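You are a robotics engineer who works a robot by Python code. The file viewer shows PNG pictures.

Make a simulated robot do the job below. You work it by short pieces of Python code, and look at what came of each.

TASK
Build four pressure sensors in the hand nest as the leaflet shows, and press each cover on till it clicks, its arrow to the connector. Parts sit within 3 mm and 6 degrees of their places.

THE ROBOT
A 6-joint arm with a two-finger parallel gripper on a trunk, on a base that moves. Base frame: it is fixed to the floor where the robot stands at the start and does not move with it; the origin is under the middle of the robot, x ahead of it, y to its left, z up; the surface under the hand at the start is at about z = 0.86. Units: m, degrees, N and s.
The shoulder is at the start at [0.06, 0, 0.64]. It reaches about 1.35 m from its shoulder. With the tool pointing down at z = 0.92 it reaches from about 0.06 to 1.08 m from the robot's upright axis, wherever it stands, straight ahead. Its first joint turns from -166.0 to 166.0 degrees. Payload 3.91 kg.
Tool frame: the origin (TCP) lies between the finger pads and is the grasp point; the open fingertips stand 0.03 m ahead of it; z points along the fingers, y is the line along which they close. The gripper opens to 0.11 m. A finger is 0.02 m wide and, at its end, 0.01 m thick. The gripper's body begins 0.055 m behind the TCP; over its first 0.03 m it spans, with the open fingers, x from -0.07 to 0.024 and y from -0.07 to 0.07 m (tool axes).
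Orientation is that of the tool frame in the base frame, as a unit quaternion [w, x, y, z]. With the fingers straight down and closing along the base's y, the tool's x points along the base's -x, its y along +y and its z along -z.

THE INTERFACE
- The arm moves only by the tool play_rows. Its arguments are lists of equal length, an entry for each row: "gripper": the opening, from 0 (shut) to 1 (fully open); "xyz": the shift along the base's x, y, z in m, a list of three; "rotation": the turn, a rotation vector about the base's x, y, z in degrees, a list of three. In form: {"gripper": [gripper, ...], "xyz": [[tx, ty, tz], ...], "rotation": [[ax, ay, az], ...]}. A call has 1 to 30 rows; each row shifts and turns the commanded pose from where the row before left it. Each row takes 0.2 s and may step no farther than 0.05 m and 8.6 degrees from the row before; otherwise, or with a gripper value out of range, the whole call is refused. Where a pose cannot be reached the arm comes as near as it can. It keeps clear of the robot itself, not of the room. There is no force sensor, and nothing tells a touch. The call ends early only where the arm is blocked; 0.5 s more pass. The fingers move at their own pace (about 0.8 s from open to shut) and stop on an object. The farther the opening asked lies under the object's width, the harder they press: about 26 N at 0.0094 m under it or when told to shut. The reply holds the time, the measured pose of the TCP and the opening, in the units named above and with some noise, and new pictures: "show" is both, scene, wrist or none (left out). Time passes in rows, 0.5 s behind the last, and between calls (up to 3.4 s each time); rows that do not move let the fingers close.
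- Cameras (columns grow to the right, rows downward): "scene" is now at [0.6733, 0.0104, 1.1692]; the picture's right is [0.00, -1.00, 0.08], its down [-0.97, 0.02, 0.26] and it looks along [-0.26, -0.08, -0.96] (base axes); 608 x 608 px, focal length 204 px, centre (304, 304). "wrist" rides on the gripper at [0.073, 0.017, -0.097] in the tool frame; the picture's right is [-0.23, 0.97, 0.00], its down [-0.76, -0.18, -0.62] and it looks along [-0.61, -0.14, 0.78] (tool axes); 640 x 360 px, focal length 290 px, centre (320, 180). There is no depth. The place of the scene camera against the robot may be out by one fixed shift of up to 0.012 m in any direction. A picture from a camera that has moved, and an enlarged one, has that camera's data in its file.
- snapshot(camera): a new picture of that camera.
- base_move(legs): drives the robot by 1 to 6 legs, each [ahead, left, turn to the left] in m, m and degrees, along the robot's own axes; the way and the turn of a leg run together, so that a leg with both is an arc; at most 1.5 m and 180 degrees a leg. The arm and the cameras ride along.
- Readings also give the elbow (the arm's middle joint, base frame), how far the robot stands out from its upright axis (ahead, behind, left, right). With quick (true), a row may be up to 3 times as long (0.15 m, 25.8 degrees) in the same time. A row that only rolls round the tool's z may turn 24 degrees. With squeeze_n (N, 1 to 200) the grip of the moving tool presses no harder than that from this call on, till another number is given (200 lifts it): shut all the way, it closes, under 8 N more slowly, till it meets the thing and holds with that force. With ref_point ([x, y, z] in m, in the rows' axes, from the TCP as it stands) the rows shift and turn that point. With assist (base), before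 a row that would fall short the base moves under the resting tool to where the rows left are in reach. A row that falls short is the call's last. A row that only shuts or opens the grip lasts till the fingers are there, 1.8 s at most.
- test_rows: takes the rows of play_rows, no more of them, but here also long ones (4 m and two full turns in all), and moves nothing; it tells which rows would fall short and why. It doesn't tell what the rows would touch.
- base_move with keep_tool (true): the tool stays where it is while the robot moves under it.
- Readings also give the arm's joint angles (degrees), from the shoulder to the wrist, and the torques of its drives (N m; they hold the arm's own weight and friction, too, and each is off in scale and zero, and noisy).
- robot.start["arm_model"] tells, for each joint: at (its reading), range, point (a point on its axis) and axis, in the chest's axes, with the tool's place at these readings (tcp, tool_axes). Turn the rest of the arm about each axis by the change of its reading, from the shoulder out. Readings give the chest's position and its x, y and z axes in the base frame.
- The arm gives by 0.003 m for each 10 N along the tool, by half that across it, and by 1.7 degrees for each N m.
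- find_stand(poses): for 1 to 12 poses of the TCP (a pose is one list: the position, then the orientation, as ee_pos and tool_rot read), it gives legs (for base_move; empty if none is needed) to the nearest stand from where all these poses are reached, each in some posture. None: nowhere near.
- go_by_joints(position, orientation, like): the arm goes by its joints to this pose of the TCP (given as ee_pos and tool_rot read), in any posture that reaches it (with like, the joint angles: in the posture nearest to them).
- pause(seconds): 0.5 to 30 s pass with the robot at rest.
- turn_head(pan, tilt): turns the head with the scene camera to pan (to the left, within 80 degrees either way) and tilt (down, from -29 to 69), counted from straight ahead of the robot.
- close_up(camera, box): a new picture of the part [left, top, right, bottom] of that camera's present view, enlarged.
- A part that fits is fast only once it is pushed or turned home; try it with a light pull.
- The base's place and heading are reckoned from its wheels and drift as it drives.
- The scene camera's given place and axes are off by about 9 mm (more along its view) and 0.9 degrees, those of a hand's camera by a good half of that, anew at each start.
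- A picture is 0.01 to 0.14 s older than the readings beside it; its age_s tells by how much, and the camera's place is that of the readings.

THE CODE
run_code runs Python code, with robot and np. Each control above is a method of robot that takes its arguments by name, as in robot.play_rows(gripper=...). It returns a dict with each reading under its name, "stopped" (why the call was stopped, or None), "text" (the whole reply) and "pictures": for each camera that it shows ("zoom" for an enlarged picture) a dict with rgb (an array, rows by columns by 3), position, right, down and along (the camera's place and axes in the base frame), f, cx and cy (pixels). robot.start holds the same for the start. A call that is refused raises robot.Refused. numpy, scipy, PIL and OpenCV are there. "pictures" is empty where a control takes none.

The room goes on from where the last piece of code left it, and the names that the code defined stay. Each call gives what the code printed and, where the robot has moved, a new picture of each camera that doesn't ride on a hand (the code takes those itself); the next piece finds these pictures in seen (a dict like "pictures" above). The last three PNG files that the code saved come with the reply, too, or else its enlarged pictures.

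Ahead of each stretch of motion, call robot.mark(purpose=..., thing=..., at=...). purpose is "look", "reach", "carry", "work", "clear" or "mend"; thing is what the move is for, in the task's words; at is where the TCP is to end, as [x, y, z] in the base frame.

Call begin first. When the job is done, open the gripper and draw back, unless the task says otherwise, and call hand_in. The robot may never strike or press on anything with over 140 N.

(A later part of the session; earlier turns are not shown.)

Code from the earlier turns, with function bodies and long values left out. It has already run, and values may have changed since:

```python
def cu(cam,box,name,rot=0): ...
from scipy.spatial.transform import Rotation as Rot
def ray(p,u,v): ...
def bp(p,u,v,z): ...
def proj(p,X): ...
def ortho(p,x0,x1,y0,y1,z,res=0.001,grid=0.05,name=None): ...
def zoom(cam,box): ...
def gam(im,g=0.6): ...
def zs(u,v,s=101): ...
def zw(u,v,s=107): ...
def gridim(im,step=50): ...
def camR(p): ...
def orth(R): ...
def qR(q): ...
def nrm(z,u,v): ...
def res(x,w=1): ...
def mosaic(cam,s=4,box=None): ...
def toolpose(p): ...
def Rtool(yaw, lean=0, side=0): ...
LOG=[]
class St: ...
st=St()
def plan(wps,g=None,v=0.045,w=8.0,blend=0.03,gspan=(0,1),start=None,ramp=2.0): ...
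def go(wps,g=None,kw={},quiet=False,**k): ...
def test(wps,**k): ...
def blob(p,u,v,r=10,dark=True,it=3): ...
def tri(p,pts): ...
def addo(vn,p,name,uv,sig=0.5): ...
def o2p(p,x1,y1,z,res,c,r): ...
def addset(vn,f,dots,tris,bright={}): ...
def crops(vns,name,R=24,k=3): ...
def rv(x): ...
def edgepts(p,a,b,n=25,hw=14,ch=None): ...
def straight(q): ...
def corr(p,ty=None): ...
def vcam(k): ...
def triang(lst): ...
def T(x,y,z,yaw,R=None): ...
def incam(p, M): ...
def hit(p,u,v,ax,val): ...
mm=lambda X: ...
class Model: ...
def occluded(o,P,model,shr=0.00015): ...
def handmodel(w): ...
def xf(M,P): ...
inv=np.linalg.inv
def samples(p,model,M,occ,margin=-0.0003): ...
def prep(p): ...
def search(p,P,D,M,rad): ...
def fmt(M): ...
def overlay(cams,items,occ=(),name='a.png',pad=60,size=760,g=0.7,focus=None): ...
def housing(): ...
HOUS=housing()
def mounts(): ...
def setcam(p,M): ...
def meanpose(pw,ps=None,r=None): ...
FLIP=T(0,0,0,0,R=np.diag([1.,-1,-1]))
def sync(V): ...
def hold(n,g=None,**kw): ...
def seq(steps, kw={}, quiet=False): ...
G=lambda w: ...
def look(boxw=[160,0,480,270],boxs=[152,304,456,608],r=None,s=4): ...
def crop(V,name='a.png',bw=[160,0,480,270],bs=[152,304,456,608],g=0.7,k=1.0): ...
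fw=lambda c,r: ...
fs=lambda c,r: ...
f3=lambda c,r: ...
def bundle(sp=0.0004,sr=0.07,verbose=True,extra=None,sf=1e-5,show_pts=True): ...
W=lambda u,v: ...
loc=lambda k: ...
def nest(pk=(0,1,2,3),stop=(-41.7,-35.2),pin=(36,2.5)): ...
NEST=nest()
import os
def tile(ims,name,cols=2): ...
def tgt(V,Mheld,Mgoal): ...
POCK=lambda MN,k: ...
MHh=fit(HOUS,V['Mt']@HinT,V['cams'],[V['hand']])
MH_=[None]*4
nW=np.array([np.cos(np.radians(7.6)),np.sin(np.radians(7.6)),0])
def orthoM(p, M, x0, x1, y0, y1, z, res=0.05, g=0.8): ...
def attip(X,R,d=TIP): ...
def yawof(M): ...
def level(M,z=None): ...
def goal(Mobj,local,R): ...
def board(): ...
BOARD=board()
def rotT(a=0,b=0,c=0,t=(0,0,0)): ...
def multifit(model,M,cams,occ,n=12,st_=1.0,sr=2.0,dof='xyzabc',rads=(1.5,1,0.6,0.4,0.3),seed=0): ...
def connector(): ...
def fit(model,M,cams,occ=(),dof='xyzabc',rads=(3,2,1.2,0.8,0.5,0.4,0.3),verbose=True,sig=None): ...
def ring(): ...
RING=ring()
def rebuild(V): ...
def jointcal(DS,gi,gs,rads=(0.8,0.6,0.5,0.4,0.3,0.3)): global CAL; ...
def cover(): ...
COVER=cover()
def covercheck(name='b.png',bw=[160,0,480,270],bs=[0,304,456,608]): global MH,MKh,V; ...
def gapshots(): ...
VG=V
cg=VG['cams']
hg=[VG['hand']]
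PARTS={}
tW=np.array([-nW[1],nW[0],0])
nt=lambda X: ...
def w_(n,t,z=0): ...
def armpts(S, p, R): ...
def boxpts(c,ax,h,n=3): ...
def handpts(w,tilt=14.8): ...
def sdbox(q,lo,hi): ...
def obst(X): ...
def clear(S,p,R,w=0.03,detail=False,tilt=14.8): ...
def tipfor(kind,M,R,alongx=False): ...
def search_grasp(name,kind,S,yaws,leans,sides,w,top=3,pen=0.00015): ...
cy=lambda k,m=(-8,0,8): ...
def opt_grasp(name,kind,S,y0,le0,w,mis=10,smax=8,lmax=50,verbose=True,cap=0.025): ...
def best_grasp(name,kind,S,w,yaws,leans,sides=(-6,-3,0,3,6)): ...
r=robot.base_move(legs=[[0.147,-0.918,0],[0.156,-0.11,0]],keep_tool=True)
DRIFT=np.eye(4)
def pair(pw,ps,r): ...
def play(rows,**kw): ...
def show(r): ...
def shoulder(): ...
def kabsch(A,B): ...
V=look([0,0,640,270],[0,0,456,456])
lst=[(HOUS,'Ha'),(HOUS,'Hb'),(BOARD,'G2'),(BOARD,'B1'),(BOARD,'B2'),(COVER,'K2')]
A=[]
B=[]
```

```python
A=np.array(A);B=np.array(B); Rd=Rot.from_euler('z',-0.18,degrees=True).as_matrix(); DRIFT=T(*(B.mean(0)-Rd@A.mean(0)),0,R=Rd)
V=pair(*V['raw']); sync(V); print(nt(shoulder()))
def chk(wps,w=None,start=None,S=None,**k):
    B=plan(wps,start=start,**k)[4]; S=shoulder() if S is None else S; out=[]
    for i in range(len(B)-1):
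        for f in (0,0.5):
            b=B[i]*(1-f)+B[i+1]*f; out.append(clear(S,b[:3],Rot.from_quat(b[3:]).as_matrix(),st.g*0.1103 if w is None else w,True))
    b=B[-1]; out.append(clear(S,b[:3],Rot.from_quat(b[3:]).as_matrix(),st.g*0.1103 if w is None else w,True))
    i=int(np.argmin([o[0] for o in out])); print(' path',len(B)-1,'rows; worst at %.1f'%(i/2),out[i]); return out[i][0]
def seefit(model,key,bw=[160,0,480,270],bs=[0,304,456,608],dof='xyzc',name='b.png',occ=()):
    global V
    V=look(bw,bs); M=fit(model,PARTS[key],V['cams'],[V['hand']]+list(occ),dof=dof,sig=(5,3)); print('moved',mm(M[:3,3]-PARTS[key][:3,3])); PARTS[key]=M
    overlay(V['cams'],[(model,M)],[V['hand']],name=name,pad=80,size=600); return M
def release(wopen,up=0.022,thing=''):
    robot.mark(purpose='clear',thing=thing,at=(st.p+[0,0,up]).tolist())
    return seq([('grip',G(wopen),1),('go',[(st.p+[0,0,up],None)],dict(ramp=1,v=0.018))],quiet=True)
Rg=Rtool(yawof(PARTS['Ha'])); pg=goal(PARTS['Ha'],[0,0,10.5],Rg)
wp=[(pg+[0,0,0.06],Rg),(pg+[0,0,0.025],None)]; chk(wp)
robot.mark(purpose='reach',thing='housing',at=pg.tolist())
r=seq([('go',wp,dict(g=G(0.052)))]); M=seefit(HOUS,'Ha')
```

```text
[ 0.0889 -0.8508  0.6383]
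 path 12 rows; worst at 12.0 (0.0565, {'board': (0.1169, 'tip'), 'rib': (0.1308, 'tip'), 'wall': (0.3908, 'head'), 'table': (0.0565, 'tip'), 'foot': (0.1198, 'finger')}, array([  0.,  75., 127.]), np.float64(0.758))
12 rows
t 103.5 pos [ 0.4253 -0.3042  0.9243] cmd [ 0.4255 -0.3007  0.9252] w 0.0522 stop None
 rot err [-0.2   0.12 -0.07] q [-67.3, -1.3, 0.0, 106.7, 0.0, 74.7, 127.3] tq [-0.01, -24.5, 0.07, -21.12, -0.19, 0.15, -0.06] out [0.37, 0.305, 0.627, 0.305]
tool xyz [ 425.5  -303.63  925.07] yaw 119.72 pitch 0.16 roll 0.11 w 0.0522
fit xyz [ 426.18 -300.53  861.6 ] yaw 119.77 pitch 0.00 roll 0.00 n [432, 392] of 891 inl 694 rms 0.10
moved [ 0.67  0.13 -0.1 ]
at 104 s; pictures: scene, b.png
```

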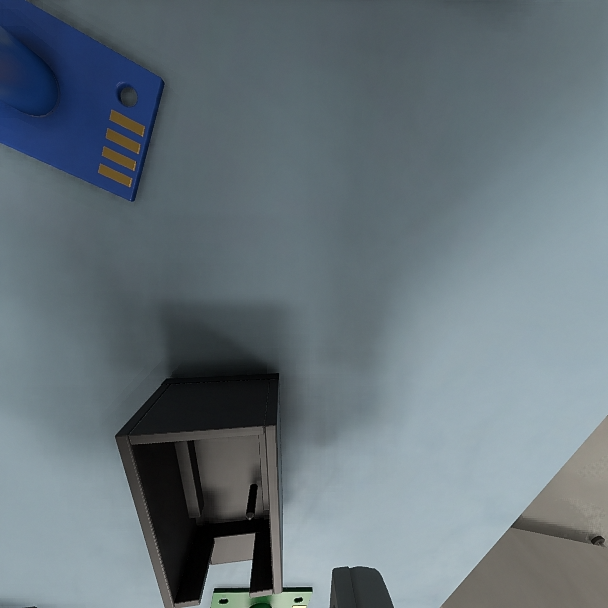

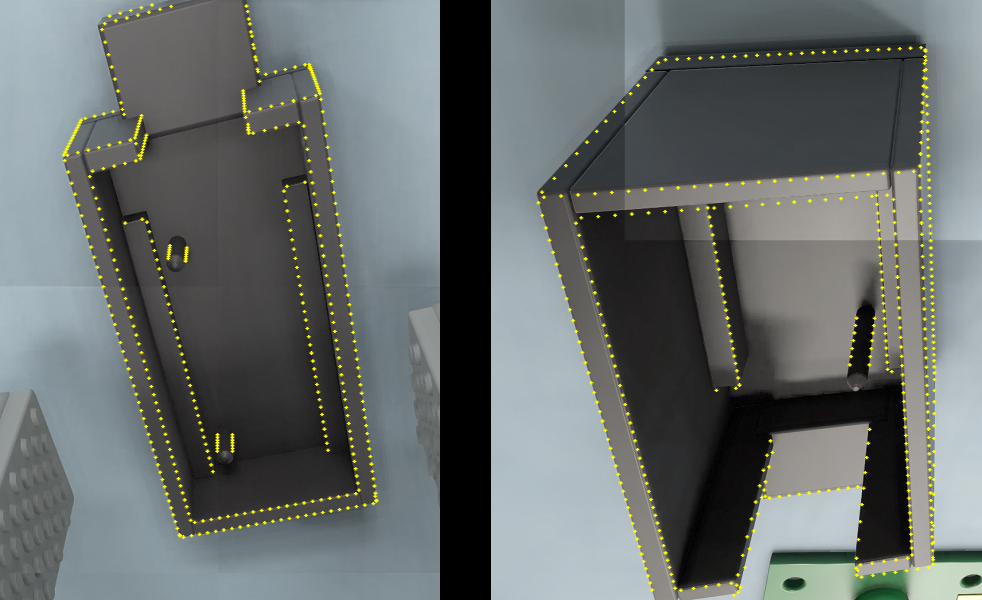

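```python
MN=T(0.3514,0.1686,0.8752,187.57)
def grab(M,pg,Rg,wclose,v=0.012,via=None):
    sync(V); held=inv(T(*pg,0,R=Rg))@M
    if via is None:
        d=pg-st.p; via=[(st.p+d*[0.9,0.9,0.35],Rg)] if np.hypot(*d[:2])>0.002 else []
    seq([('go',via+[(pg,Rg)],dict(v=v,ramp=1,blend=0.006,w=4)),('grip',None,1),('grip',G(wclose),1)]); return held
def placed(): return [(HOUS,M) for M in MH_ if M is not None]
def carry_h(k,held,pre):
    global V,MN,MHh
    Mp=POCK(MN,k)@T(0,0,0.0008,0)@inv(held); pp,Rp=Mp[:3,3],Mp[:3,:3]
    wp=pre+[(pp+[0,0,0.05],Rp),(pp+[0,0,0.015],None)]; assert chk(wp)>0.004
    robot.mark(purpose='carry',thing='housing',at=pp.tolist()); seq([('go',wp)])
    V=look([0,0,640,270],[0,304,608,608])
    MHh=fit(HOUS,V['Mt']@held,V['cams'],[V['hand']],rads=(1.5,1,0.6,0.4,0.3),sig=(2,1.5))
    MN=fit(NEST,level(MN),V['cams'],[V['hand'],(HOUS,MHh)]+placed(),dof='xyzc')
    print('rel',fmt(inv(POCK(MN,k))@MHh),'| in hand',fmt(inv(V['Mt']@FLIP)@MHh))
    overlay(V['cams'],[(NEST,MN),(HOUS,MHh)],[V['hand']]+placed(),name='b.png',size=800,focus=[1],pad=250)
def seat_h(k):
    global V,MN,MHh
    held=inv(V['Mt'])@MHh; sync(V); p,R=tgt(V,MHh,POCK(MN,k)@T(0,0,0.0008,0))
    seq([('go',[(p+[0,0,0.008],R)],dict(v=0.006,ramp=1)),('grip',None,1),('go',[(p+[0,0,-0.001],R)],dict(v=0.004,ramp=1))])
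    V=look([0,0,640,270],[0,304,608,608])
    MHh=fit(HOUS,V['Mt']@held,V['cams'],[V['hand']],rads=(1.5,1,0.6,0.4,0.3),sig=(2,1.5))
    MN=fit(NEST,level(MN),V['cams'],[V['hand'],(HOUS,MHh)]+placed(),dof='xyzc')
    rel=inv(POCK(MN,k))@MHh; print('rel',fmt(rel),'| in hand',fmt(inv(V['Mt']@FLIP)@MHh))
    overlay(V['cams'],[(NEST,MN),(HOUS,MHh)],[V['hand']]+placed(),name='b.png',size=800,focus=[1],pad=150)
    MH_[k]=level(POCK(MN0,k)@rel); return rel
MN0=MN.copy()
Rg=Rtool(yawof(M)); pg=goal(M,[0,0,10.5],Rg); held=grab(M,pg,Rg,0.026)
carry_h(1,held,[(pg+[0,0,0.06],None)])
```

```text
6 rows
t 105.3 pos [ 0.4254 -0.3002  0.9022] cmd [ 0.4262 -0.3005  0.9001] w 0.035 stop None
 rot err [-0.2   0.12 -0.11] q [-67.3, -0.5, 0.0, 108.4, 0.0, 72.1, 127.4] tq [-0.38, -25.43, -0.14, -20.69, -0.23, 0.31, -0.01] out [0.37, 0.305, 0.63, 0.305]
 path 13 rows; worst at 0.0 (0.0314, {'board': (0.1224, 'finger'), 'rib': (0.1328, 'tip'), 'wall': (0.39, 'head'), 'table': (0.0314, 'tip'), 'foot': (0.1246, 'finger')}, array([  0.,  72., 127.]), np.float64(0.742))
13 rows
t 108.5 pos [0.3623 0.0897 0.9269] cmd [0.3628 0.0894 0.9295] w 0.035 stop None
 rot err [-0.01  0.23  0.16] q [-80.2, 35.8, 0.0, 54.2, 0.1, 89.7, 72.5] tq [-0.79, -60.51, 0.03, -21.94, -0.16, 0.12, -0.11] out [0.342, 0.305, 0.982, 0.305]
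tool xyz [362.84  90.48 927.7 ] yaw 187.67 pitch -0.10 roll -0.12 w 0.035
fit xyz [363.02  90.65 888.77] yaw 187.71 pitch 0.05 roll -0.19 n [407, 119] of 541 inl 460 rms 0.09
fit xyz [351.34 168.94 874.05] yaw 187.75 pitch 0.00 roll 0.00 n [296, 235] of 543 inl 470 rms 0.10
rel xyz [-0.16 -0.85 14.71] yaw 359.96 pitch 0.05 roll -0.19 | in hand xyz [ -0.27  -0.06 -38.93] yaw 0.04 pitch 0.15 roll -0.07
at 108 s; pictures: scene, b.png
```

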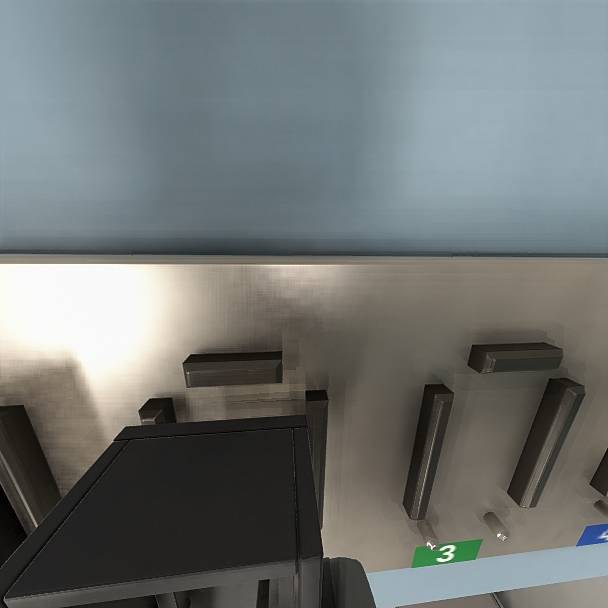

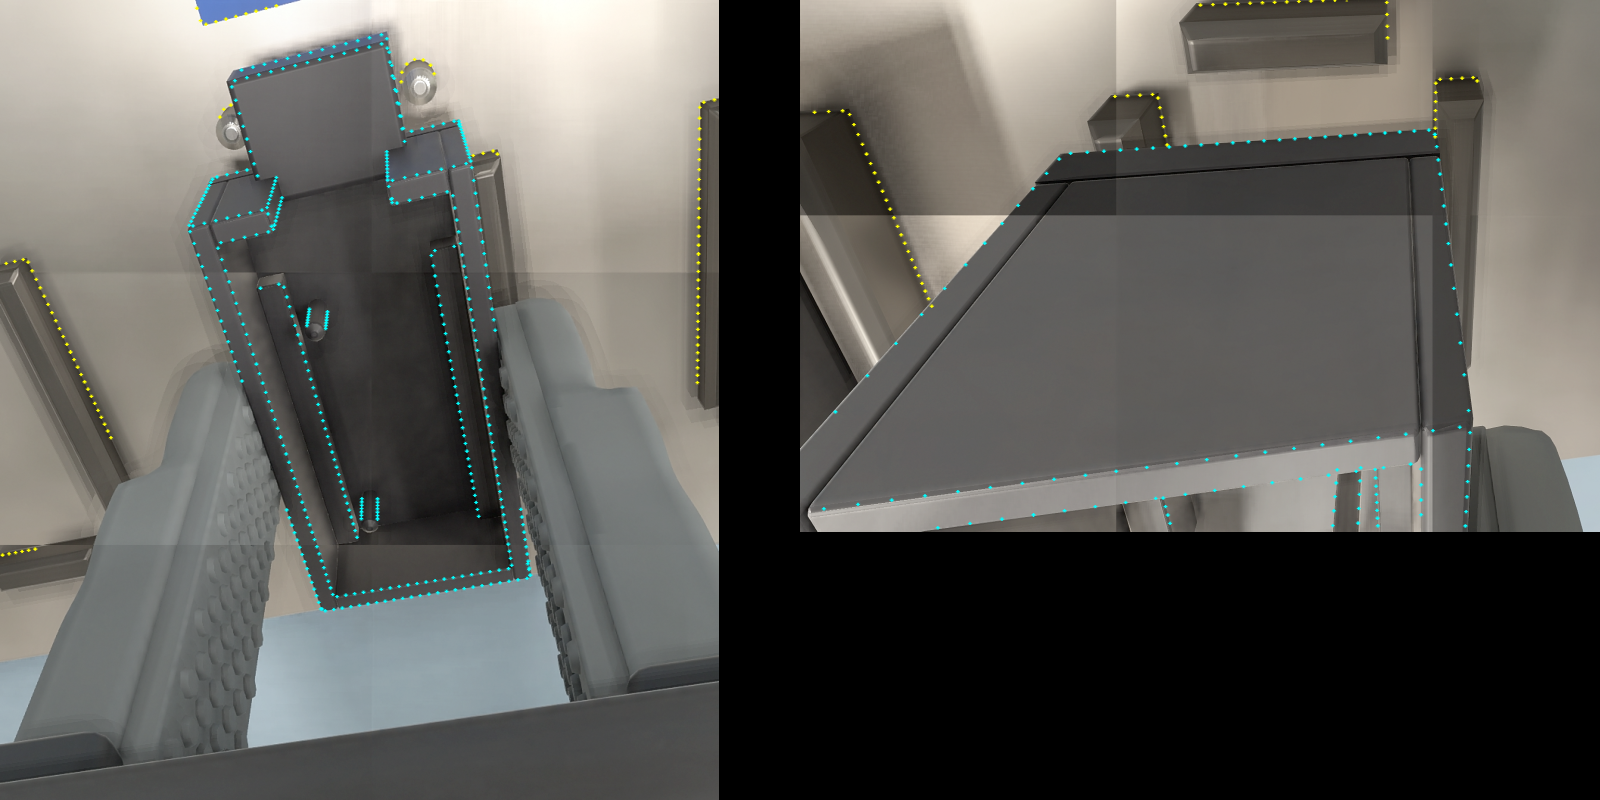

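```python
rel=seat_h(1); os.rename('b.png','a.png')
ok=lambda rel,z,tol=1.0:abs(rel[2,3]*1e3-z)<tol and np.hypot(*rel[:2,3])<0.0015 and rel[2,2]>np.cos(np.radians(1.5))
assert ok(rel,0.8)
sync(V); release(0.046,0.022,'housing')
Rg=Rtool(yawof(PARTS['Hb'])); pg=goal(PARTS['Hb'],[0,0,10.5],Rg)
wp=[(st.p+[0,-0.01,0.03],None),(np.array([0.42,-0.36,0.98]),Rg),(pg+[-0.01,0,0.06],Rg),(pg+[0,0,0.025],None)]; assert chk(wp,blend=0.08)>0.015
robot.mark(purpose='reach',thing='housing',at=pg.tolist())
r=seq([('go',wp,dict(g=G(0.052),blend=0.08))]); M=seefit(HOUS,'Hb',bw=[0,0,640,270],bs=[0,0,608,608])
```

```text
7 rows
t 110.2 pos [0.3625 0.0891 0.915 ] cmd [0.3628 0.0898 0.9128] w 0.035 stop None
 rot err [ 0.19  0.09 -0.09] q [-80.2, 35.5, 0.0, 56.2, 0.2, 88.0, 72.5] tq [0.5, -59.0, 0.39, -20.7, -0.35, 0.2, -0.17] out [0.342, 0.305, 0.981, 0.305]
tool xyz [362.47  89.48 914.7 ] yaw 187.57 pitch -0.12 roll -0.19 w 0.035
fit xyz [362.49  89.7  875.93] yaw 187.53 pitch -0.25 roll -0.29 n [410, 99] of 540 inl 425 rms 0.10
fit xyz [351.41 169.39 875.  ] yaw 187.72 pitch 0.00 roll 0.00 n [264, 143] of 430 inl 376 rms 0.10
rel xyz [0.57 0.46 0.93] yaw 359.81 pitch -0.25 roll -0.29 | in hand xyz [ -0.13  -0.08 -38.77] yaw 359.96 pitch -0.13 roll -0.11
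 path 18 rows; worst at 0.0 (0.0367, {'board': (0.0828, 'head'), 'rib': (0.0926, 'head'), 'wall': (0.3573, 'head'), 'table': (0.0367, 'upper'), 'foot': (0.1018, 'head')}, array([ 0., 90., 72.]), np.float64(1.06))
18 rows
t 115.7 pos [ 0.6263 -0.4031  0.925 ] cmd [ 0.6255 -0.3999  0.9252] w 0.0509 stop None
 rot err [-0.36  0.06 -0.06] q [-45.7, 1.6, 0.0, 103.5, -0.4, 75.0, 29.2] tq [-0.46, -27.38, 0.0, -20.44, -0.24, -0.11, -0.01] out [0.608, 0.305, 0.5, 0.305]
tool xyz [ 626.3  -401.76  924.28] yaw 196.39 pitch -0.04 roll 0.30 w 0.0509
fit xyz [ 626.6  -399.75  861.43] yaw 196.54 pitch 0.00 roll 0.00 n [439, 398] of 864 inl 676 rms 0.10
moved [ 1.15  0.14 -0.27]
at 116 s; pictures: scene, a.png, b.png
```

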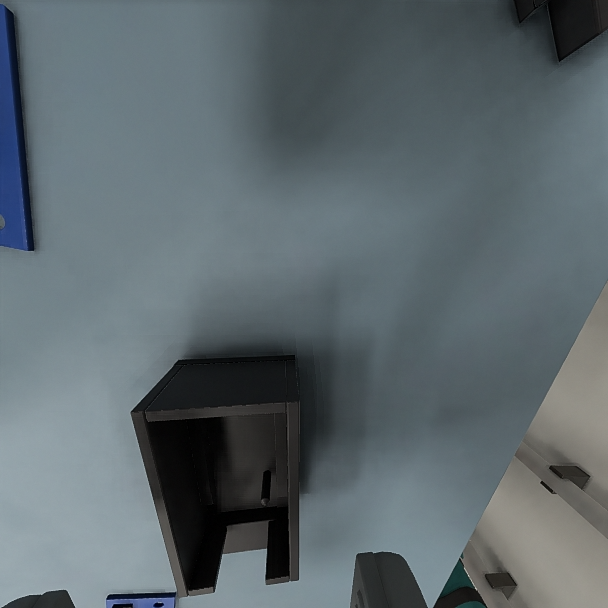

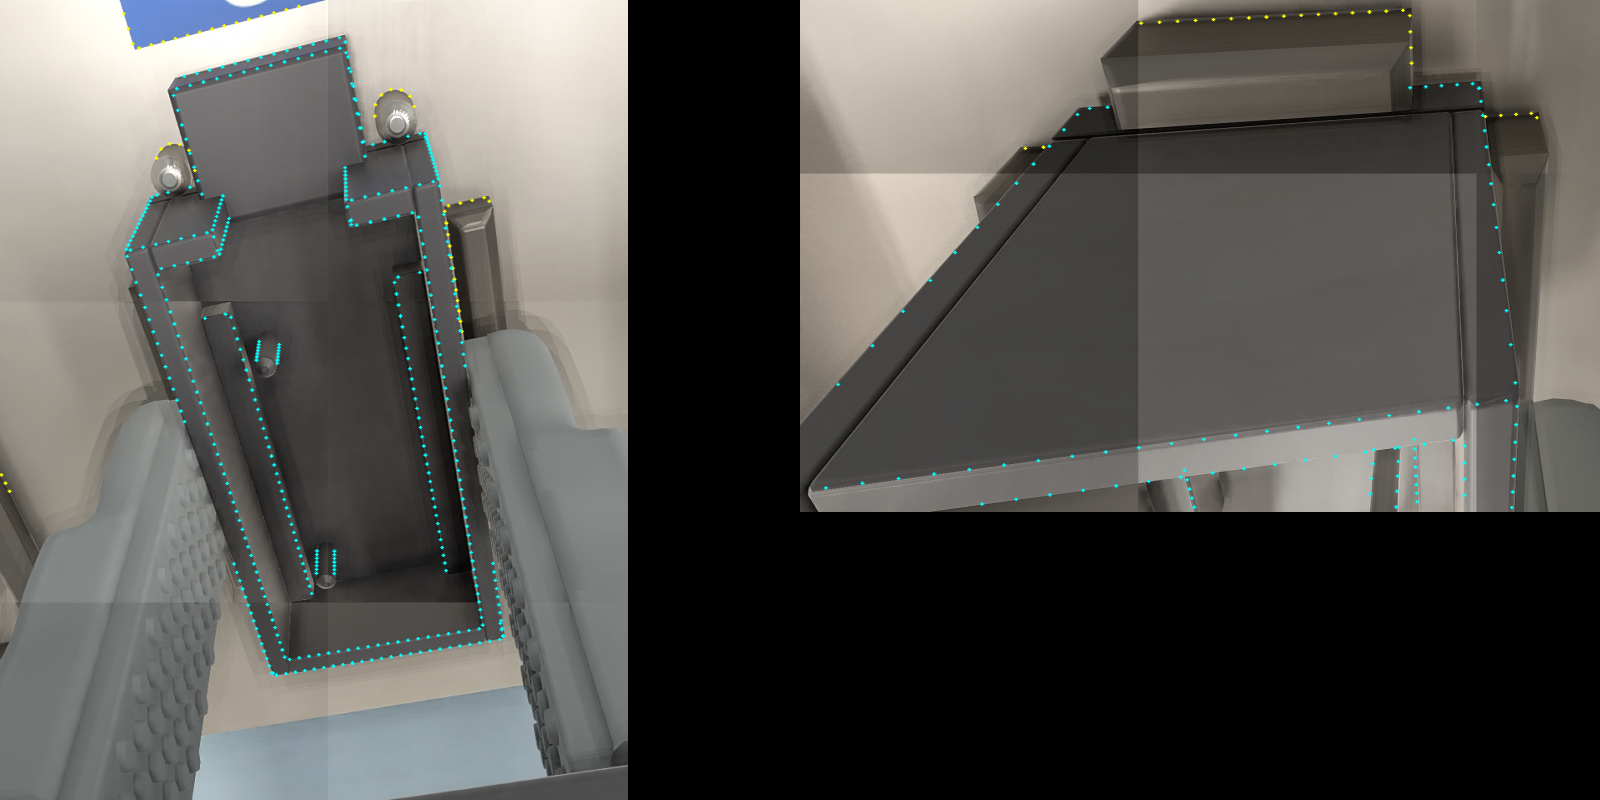

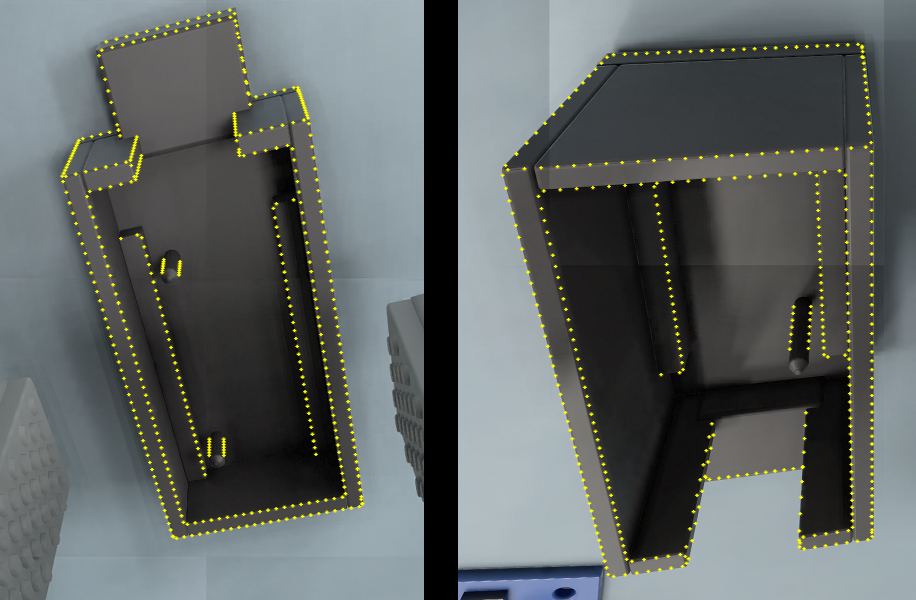

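```python
Rg=Rtool(yawof(M)); pg=goal(M,[0,0,10.5],Rg); held=grab(M,pg,Rg,0.026)
carry_h(2,held,[(pg+[0,0,0.05],None),(np.array([0.52,-0.385,0.965]),Rtool(193)),(np.array([0.44,-0.28,0.965]),Rtool(190))])
```

```text
6 rows
t 117.3 pos [ 0.6273 -0.3985  0.9014] cmd [ 0.6266 -0.3997  0.8999] w 0.0349 stop None
 rot err [-0.02  0.11  0.42] q [-45.8, 2.2, 0.0, 105.4, 0.1, 72.4, 28.7] tq [-0.11, -27.03, 0.47, -21.08, -0.12, 0.0, -0.08] out [0.608, 0.305, 0.502, 0.305]
 path 16 rows; worst at 0.0 (0.0312, {'board': (0.064, 'body'), 'rib': (0.1456, 'body'), 'wall': (0.156, 'head'), 'table': (0.0312, 'tip'), 'foot': (0.0962, 'finger')}, array([ 0., 72., 29.]), np.float64(0.764))
16 rows
t 121.0 pos [0.3733 0.0128 0.9311] cmd [0.3737 0.011  0.9293] w 0.0349 stop None
 rot err [0.1  0.24 0.25] q [-78.7, 26.7, 0.0, 68.9, 0.2, 84.0, 70.4] tq [0.12, -52.83, 0.37, -21.32, -0.23, -0.05, -0.07] out [0.353, 0.305, 0.904, 0.305]
tool xyz [373.41  12.93 930.1 ] yaw 188.01 pitch -0.13 roll -0.24 w 0.0349
fit xyz [373.89  13.13 891.08] yaw 187.70 pitch 0.34 roll -0.05 n [407, 117] of 541 inl 460 rms 0.09
fit xyz [351.77 169.18 874.85] yaw 187.65 pitch 0.00 roll 0.00 n [217, 214] of 437 inl 375 rms 0.08
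rel xyz [-0.3  -2.39 16.23] yaw 0.06 pitch 0.34 roll -0.05 | in hand xyz [-5.900e-01  3.000e-02 -3.902e+01] yaw 359.69 pitch 0.48 roll 0.19
at 121 s; pictures: scene, b.png
```

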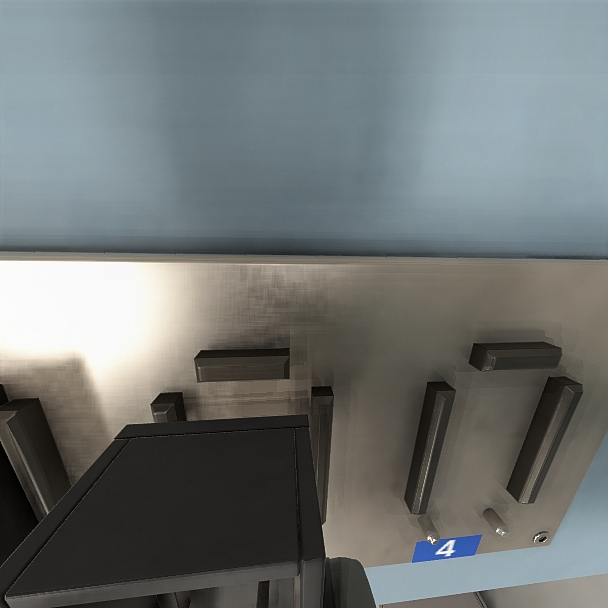

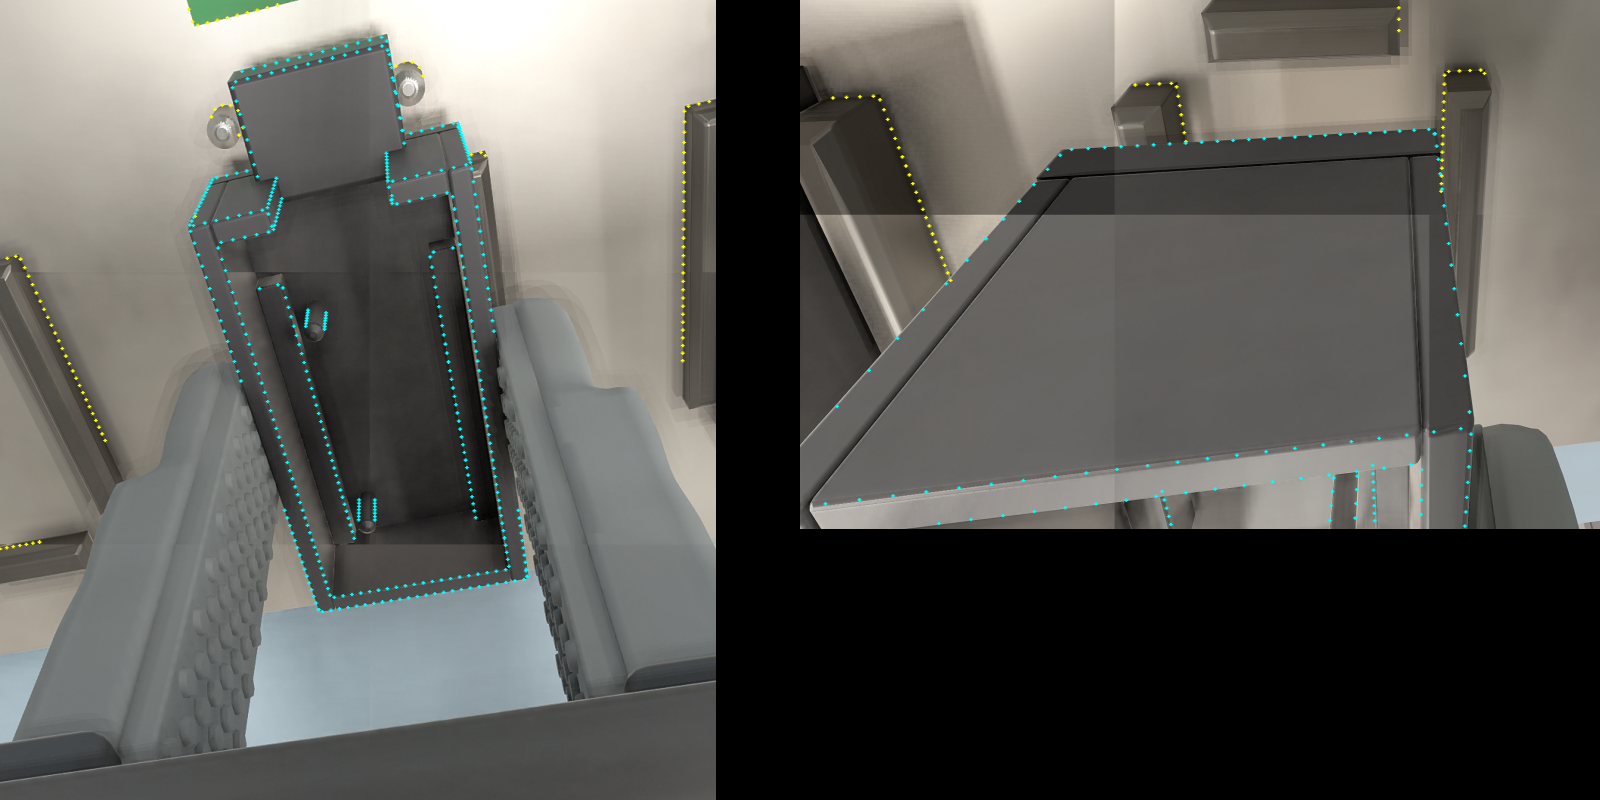

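```python
rel=seat_h(2); os.rename('b.png','a.png')
assert ok(rel,0.8)
sync(V); release(0.046,0.022,'housing')
Rg=Rtool(yawof(PARTS['Hd']),lean=-8); pg=goal(PARTS['Hd'],[0,0,11.5],Rg)
wp=[(st.p+[0,-0.01,0.03],None),(np.array([0.44,-0.34,0.98]),Rtool(205)),(pg+[-0.03,-0.01,0.07],Rg),(pg-Rg[:,2]*0.027,None)]; assert chk(wp,blend=0.08)>0.015
robot.mark(purpose='reach',thing='housing',at=pg.tolist())
r=seq([('go',wp,dict(g=G(0.052),blend=0.08))]); M=seefit(HOUS,'Hd',bw=[0,0,640,270],bs=[0,0,608,608]); VH=V
```

```text
8 rows
t 122.8 pos [0.3737 0.009  0.9146] cmd [0.3737 0.0106 0.9137] w 0.0349 stop None
 rot err [-0.03 -0.26  0.01] q [-78.6, 26.5, 0.0, 71.0, 0.2, 82.2, 70.4] tq [0.82, -51.16, 0.02, -20.46, -0.5, 0.13, -0.03] out [0.353, 0.305, 0.902, 0.305]
tool xyz [373.23   9.67 914.43] yaw 187.97 pitch -0.14 roll -0.25 w 0.0349
fit xyz [373.6    9.89 875.52] yaw 187.64 pitch 0.17 roll -0.04 n [415, 98] of 539 inl 441 rms 0.09
fit xyz [351.91 168.78 874.91] yaw 187.65 pitch 0.00 roll 0.00 n [217, 122] of 365 inl 331 rms 0.08
rel xyz [0.51 0.37 0.61] yaw 359.99 pitch 0.17 roll -0.04 | in hand xyz [-4.900e-01  1.000e-02 -3.891e+01] yaw 359.66 pitch 0.31 roll 0.21
 path 20 rows; worst at 20.0 (0.0204, {'board': (0.1374, 'head'), 'rib': (0.192, 'head'), 'wall': (0.0204, 'head'), 'table': (0.0578, 'tip'), 'foot': (0.1429, 'head')}, array([  2.,  69., -17.]), np.float64(0.844))
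20 rows
t 128.8 pos [ 0.7905 -0.4279  0.9269] cmd [ 0.7903 -0.4268  0.9277] w 0.0509 stop None
 rot err [-0.57  0.02 -0.39] q [-34.3, 9.4, 0.0, 94.1, 1.7, 68.9, -16.2] tq [-0.71, -36.05, 0.46, -21.56, -0.1, -0.1, -0.05] out [0.744, 0.305, 0.508, 0.305]
tool xyz [ 790.65 -426.9   926.57] yaw 229.82 pitch 7.68 roll 0.31 w 0.0509
fit xyz [ 796.67 -421.    861.13] yaw 230.14 pitch 0.00 roll 0.00 n [444, 414] of 881 inl 790 rms 0.10
moved [ 1.46 -0.09 -0.57]
at 129 s; pictures: scene, a.png, b.png
```

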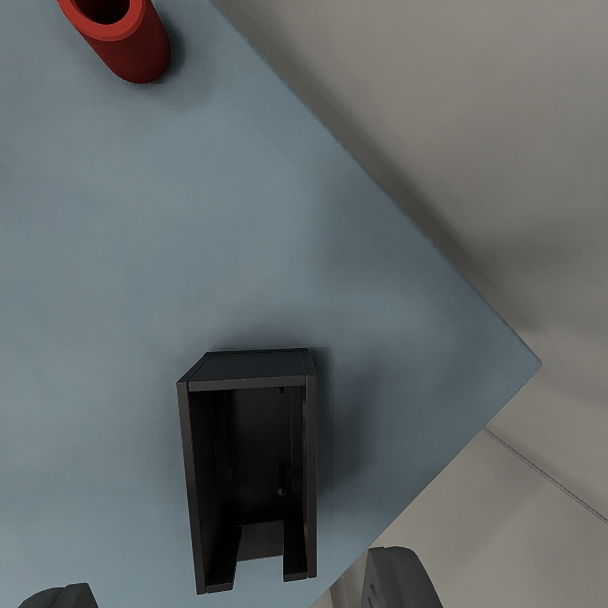

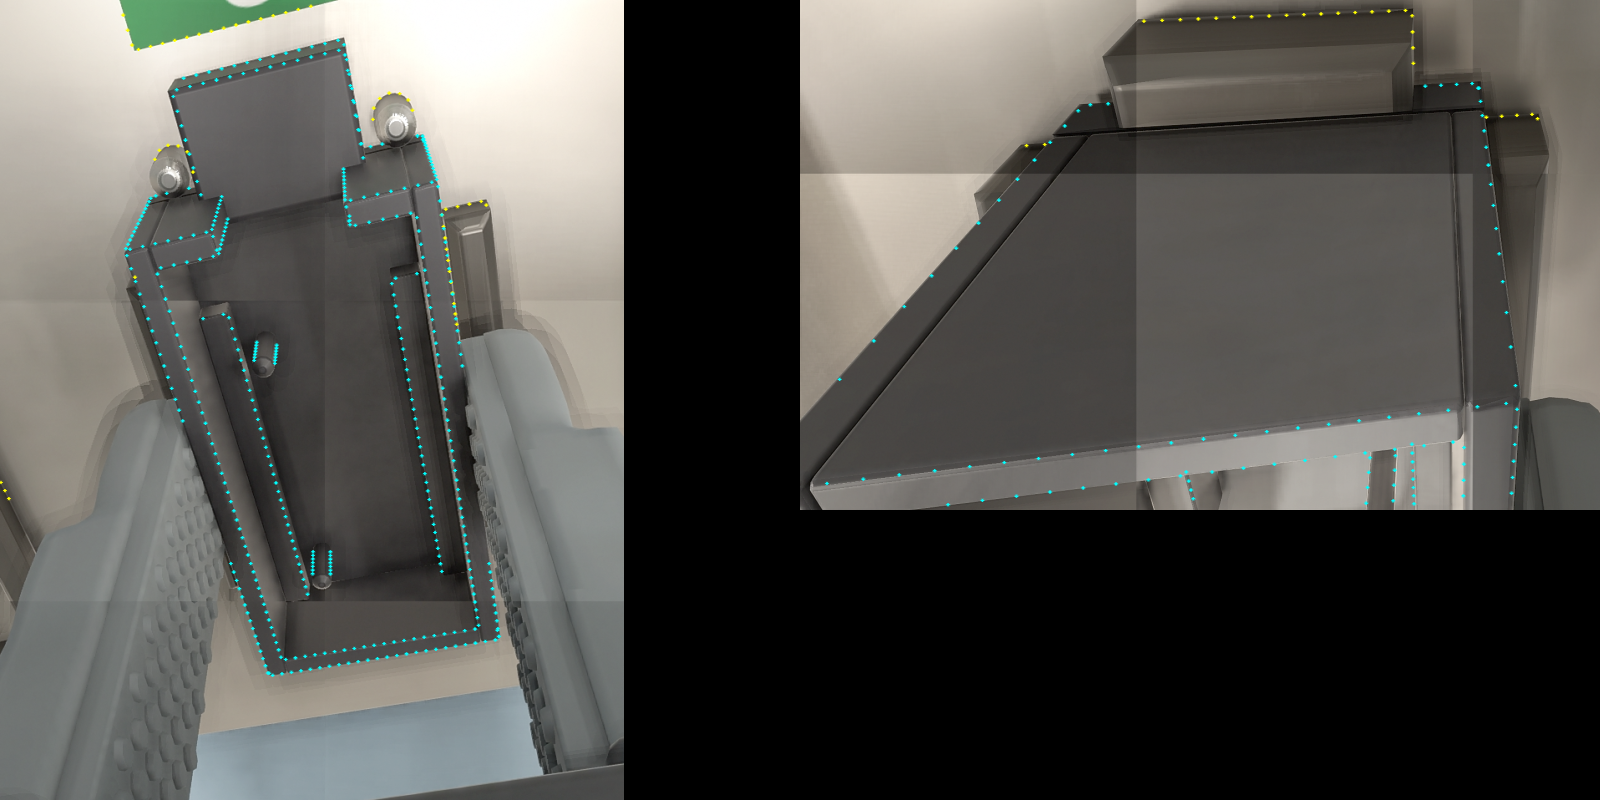

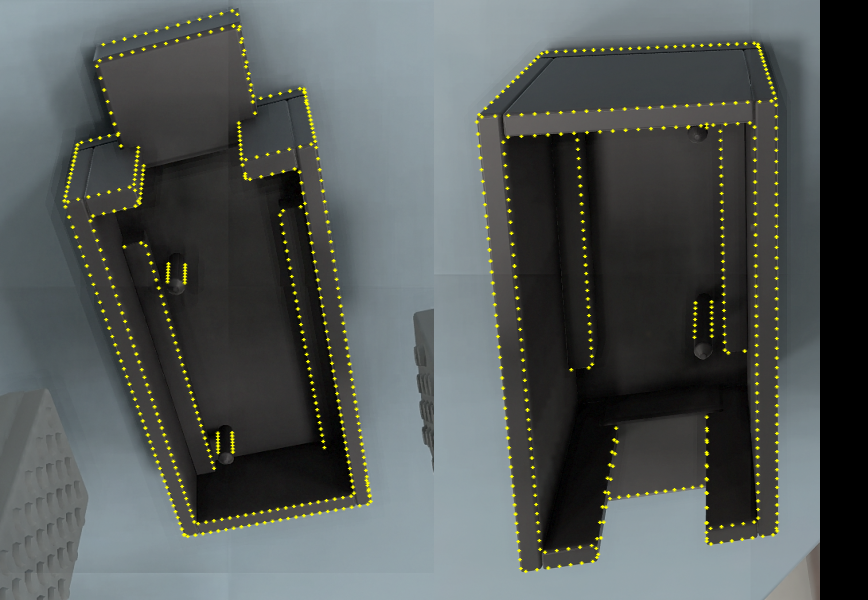

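```python
PARTS['R4']=fit(RING,PARTS['R4'],V['cams'][1:],dof='xy',rads=(4,3,2,1,0.6,0.4)); print(nt(PARTS['R4'][:3,3]))
s=V['cams'][1]
for uv in [(488,431),(604,522)]:
    d=ray(s,uv[0]*4,uv[1]*4); o=s['position']; print('wall n',o@nW+(d@nW)/(d@tW)*(-1.278-o@tW))
Rg=Rtool(yawof(M),lean=-8); pg=goal(M,[0,0,11.5],Rg); held=grab(M,pg,Rg,0.026)
carry_h(3,held,[(pg+[-0.005,0,0.06],None),(np.array([0.53,-0.39,0.965]),Rtool(205,lean=-8)),(np.array([0.44,-0.28,0.965]),Rtool(196,lean=-8))])
```

```text
fit xyz [ 853.37 -303.99  860.7 ] yaw 0.00 pitch 0.00 roll 0.00 n [53] of 53 inl 45 rms 0.09
[ 0.8057 -0.4142  0.8607]
wall n 0.8498958840716581
wall n 0.8447062406142695
6 rows
t 130.4 pos [ 0.7944 -0.425   0.9008] cmd [ 0.7942 -0.424   0.9004] w 0.035 stop None
 rot err [ 0.03  0.03 -0.02] q [-34.1, 10.2, 0.0, 96.0, 2.5, 66.0, -17.1] tq [-0.3, -36.43, 0.03, -20.88, 0.02, -0.27, -0.11] out [0.747, 0.305, 0.51, 0.305]
 path 19 rows; worst at 0.0 (0.0162, {'board': (0.1431, 'body'), 'rib': (0.1901, 'head'), 'wall': (0.0162, 'head'), 'table': (0.0305, 'tip'), 'foot': (0.1259, 'head')}, array([  2.,  66., -17.]), np.float64(0.834))
19 rows
t 134.8 pos [ 0.3799 -0.0694  0.9314] cmd [ 0.3808 -0.0695  0.9299] w 0.035 stop None
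 rot err [ 0.02 -0.05  0.22] q [-79.1, 17.6, 0.0, 82.7, -7.8, 76.9, 72.7] tq [-1.24, -43.59, 0.65, -21.76, -0.3, 0.03, 0.04] out [0.343, 0.305, 0.822, 0.305]
tool xyz [379.39 -69.27 930.7 ] yaw 187.80 pitch 8.08 roll -0.15 w 0.035
fit xyz [383.98 -68.53 891.49] yaw 187.63 pitch -0.01 roll -0.10 n [405, 185] of 602 inl 518 rms 0.09
fit xyz [351.91 168.94 874.43] yaw 187.60 pitch 0.00 roll 0.00 n [80, 61] of 143 inl 130 rms 0.07
rel xyz [ 0.48 -0.38 17.06] yaw 0.02 pitch -0.01 roll -0.10 | in hand xyz [ 9.000e-01 -1.000e-02 -3.947e+01] yaw 359.80 pitch -8.09 roll 0.07
at 135 s; pictures: scene, b.png
```

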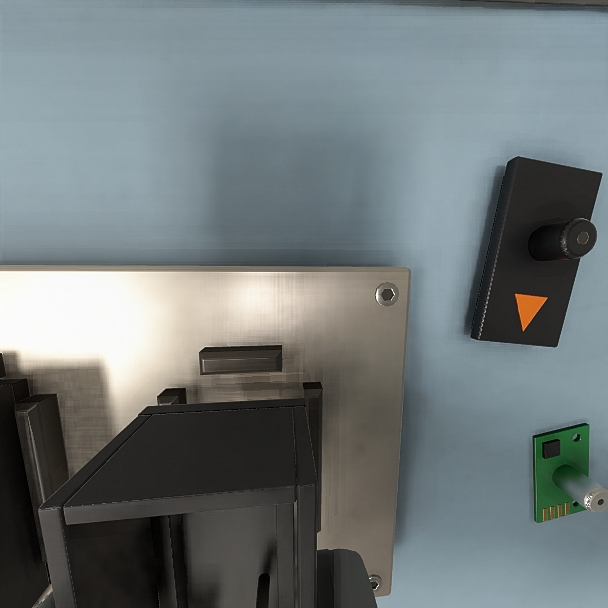

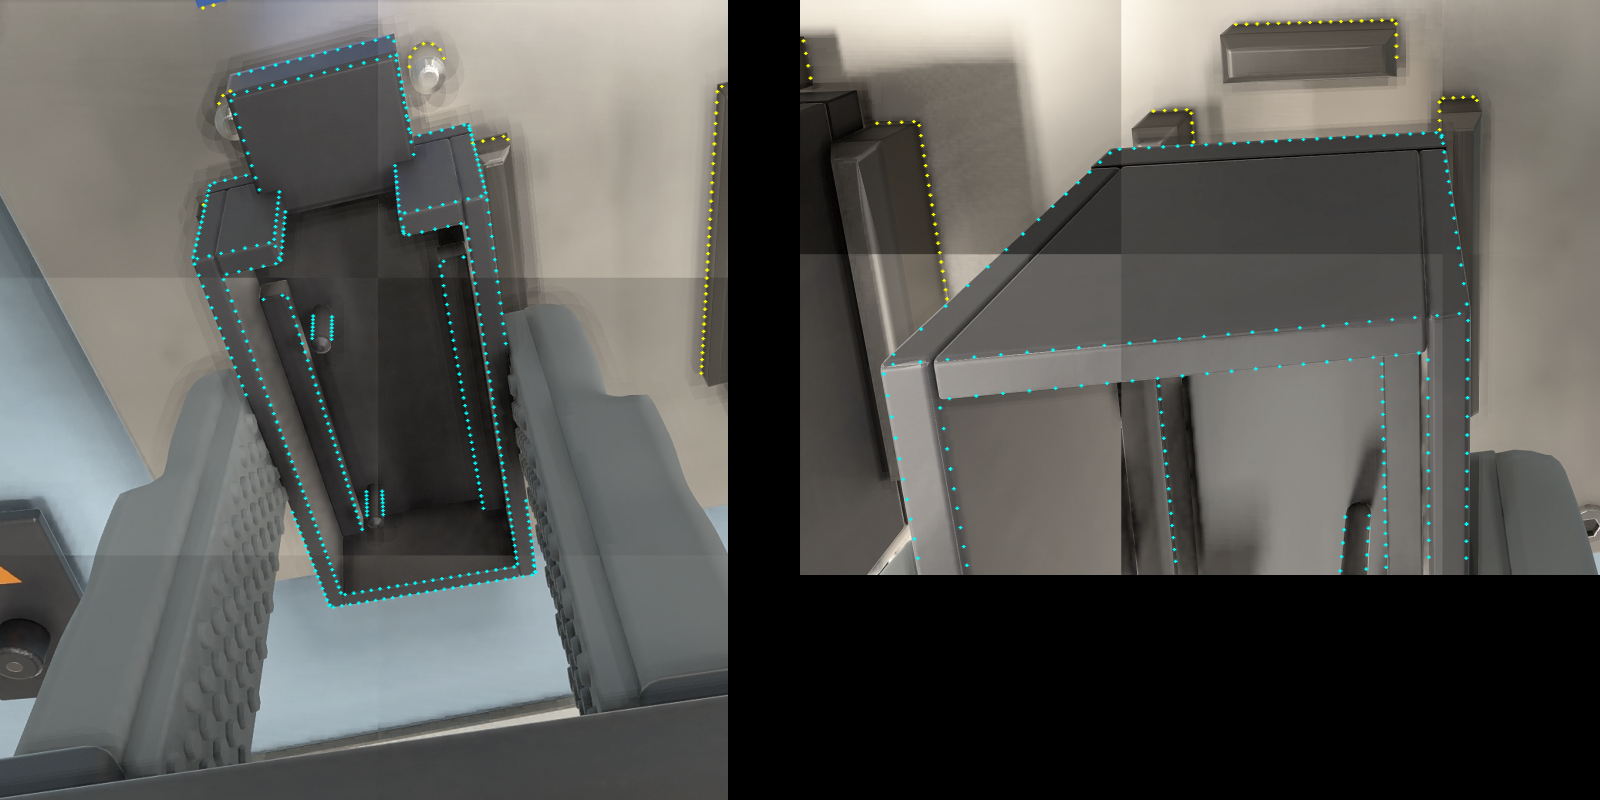

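```python
rel=seat_h(3); os.rename('b.png','a.png')
assert ok(rel,0.8)
sync(V); release(0.046,0.022,'housing')
Rg=Rtool(yawof(PARTS['G2'])+90); pg=goal(PARTS['G2'],[0,0,6.6],Rg)
wp=[(st.p+[0,-0.015,0.02],Rtool(200,lean=-7)),(pg+[0,0.01,0.055],Rg),(pg+[0,0,0.02],None)]; assert chk(wp)>0.015
robot.mark(purpose='reach',thing='green board',at=pg.tolist())
r=seq([('go',wp,dict(g=G(0.026)))]); M=seefit(BOARD,'G2')
S=shoulder()
for rel_,le in [(90,-15),(90,-20),(90,-25),(270,0),(270,10)]:
    R=Rtool(yawof(PARTS['B2'])+rel_,le); p=attip(tipfor('board',PARTS['B2'],R),R); print(rel_,le,clear(S,p,R,0.026,True),clear(S,p-R[:,2]*0.02,R,0.026))
```

```text
8 rows
t 136.6 pos [ 0.3798 -0.0691  0.9156] cmd [ 0.3799 -0.0695  0.9134] w 0.035 stop None
 rot err [0.07 0.04 0.08] q [-79.0, 17.8, 0.0, 84.1, -7.8, 75.3, 72.8] tq [2.17, -40.76, 0.48, -19.0, -1.0, -0.09, -0.03] out [0.344, 0.305, 0.822, 0.305]
tool xyz [380.08 -68.63 915.06] yaw 187.78 pitch 8.07 roll -0.21 w 0.035
fit xyz [384.61 -67.84 875.93] yaw 187.62 pitch -0.11 roll -0.18 n [407, 165] of 601 inl 512 rms 0.09
fit xyz [351.27 169.42 875.27] yaw 187.74 pitch 0.00 roll 0.00 n [98, 31] of 132 inl 125 rms 0.05
rel xyz [-0.25 -0.41  0.66] yaw 359.89 pitch -0.11 roll -0.18 | in hand xyz [ 9.500e-01 -3.000e-02 -3.939e+01] yaw 359.81 pitch -8.18 roll 0.05
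 path 16 rows; worst at 16.0 (0.0466, {'board': (0.153, 'finger'), 'rib': (0.149, 'tip'), 'wall': (0.4462, 'body'), 'table': (0.0466, 'tip'), 'foot': (0.155, 'finger')}, array([  0.,  74., -33.]), np.float64(0.799))
16 rows
t 141.9 pos [ 0.3726 -0.2182  0.9133] cmd [ 0.3722 -0.2174  0.9153] w 0.026 stop None
 rot err [0.   0.   0.22] q [-74.7, 4.8, 0.0, 101.1, -0.2, 73.9, -33.0] tq [0.0, -31.32, 0.52, -21.01, -0.08, 0.13, -0.01] out [0.305, 0.305, 0.739, 0.305]
tool xyz [ 372.29 -218.17  912.97] yaw 287.60 pitch -0.01 roll -0.01 w 0.026
fit xyz [ 371.86 -217.87  860.56] yaw 197.61 pitch 0.00 roll 0.00 n [164, 212] of 405 inl 354 rms 0.10
moved [-0.34 -0.45 -0.14]
90 -15 (-0.0006, {'board': (-0.0006, 'head'), 'rib': (0.0558, 'head'), 'wall': (0.1397, 'body'), 'table': (0.0263, 'tip'), 'foot': (0.0538, 'finger')}, array([ 13.,  64., -56.]), np.float64(0.817)) 0.0001
90 -20 (-0.0037, {'board': (-0.0037, 'head'), 'rib': (0.0622, 'head'), 'wall': (0.1403, 'body'), 'table': (0.0263, 'tip'), 'foot': (0.0563, 'finger')}, array([ 18.,  60., -60.]), np.float64(0.804)) -0.0024
90 -25 (-0.0009, {'board': (-0.0009, 'head'), 'rib': (0.0691, 'head'), 'wall': (0.1408, 'body'), 'table': (0.0263, 'finger'), 'foot': (0.0588, 'finger')}, array([ 24.,  58., -65.]), np.float64(0.791)) 0.0027
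270 0 (0.0122, {'board': (0.0122, 'cam'), 'rib': (0.0401, 'cam'), 'wall': (0.1384, 'body'), 'table': (0.0266, 'tip'), 'foot': (0.0494, 'finger')}, array([  0.,  74., 132.]), np.float64(0.85)) 0.0022
270 10 (0.0034, {'board': (0.0034, 'cam'), 'rib': (0.0604, 'cam'), 'wall': (0.1392, 'body'), 'table': (0.0263, 'tip'), 'foot': (0.0512, 'finger')}, array([  8.,  67., 127.]), np.float64(0.829)) -0.0059
at 142 s; pictures: scene, a.png, b.png
```

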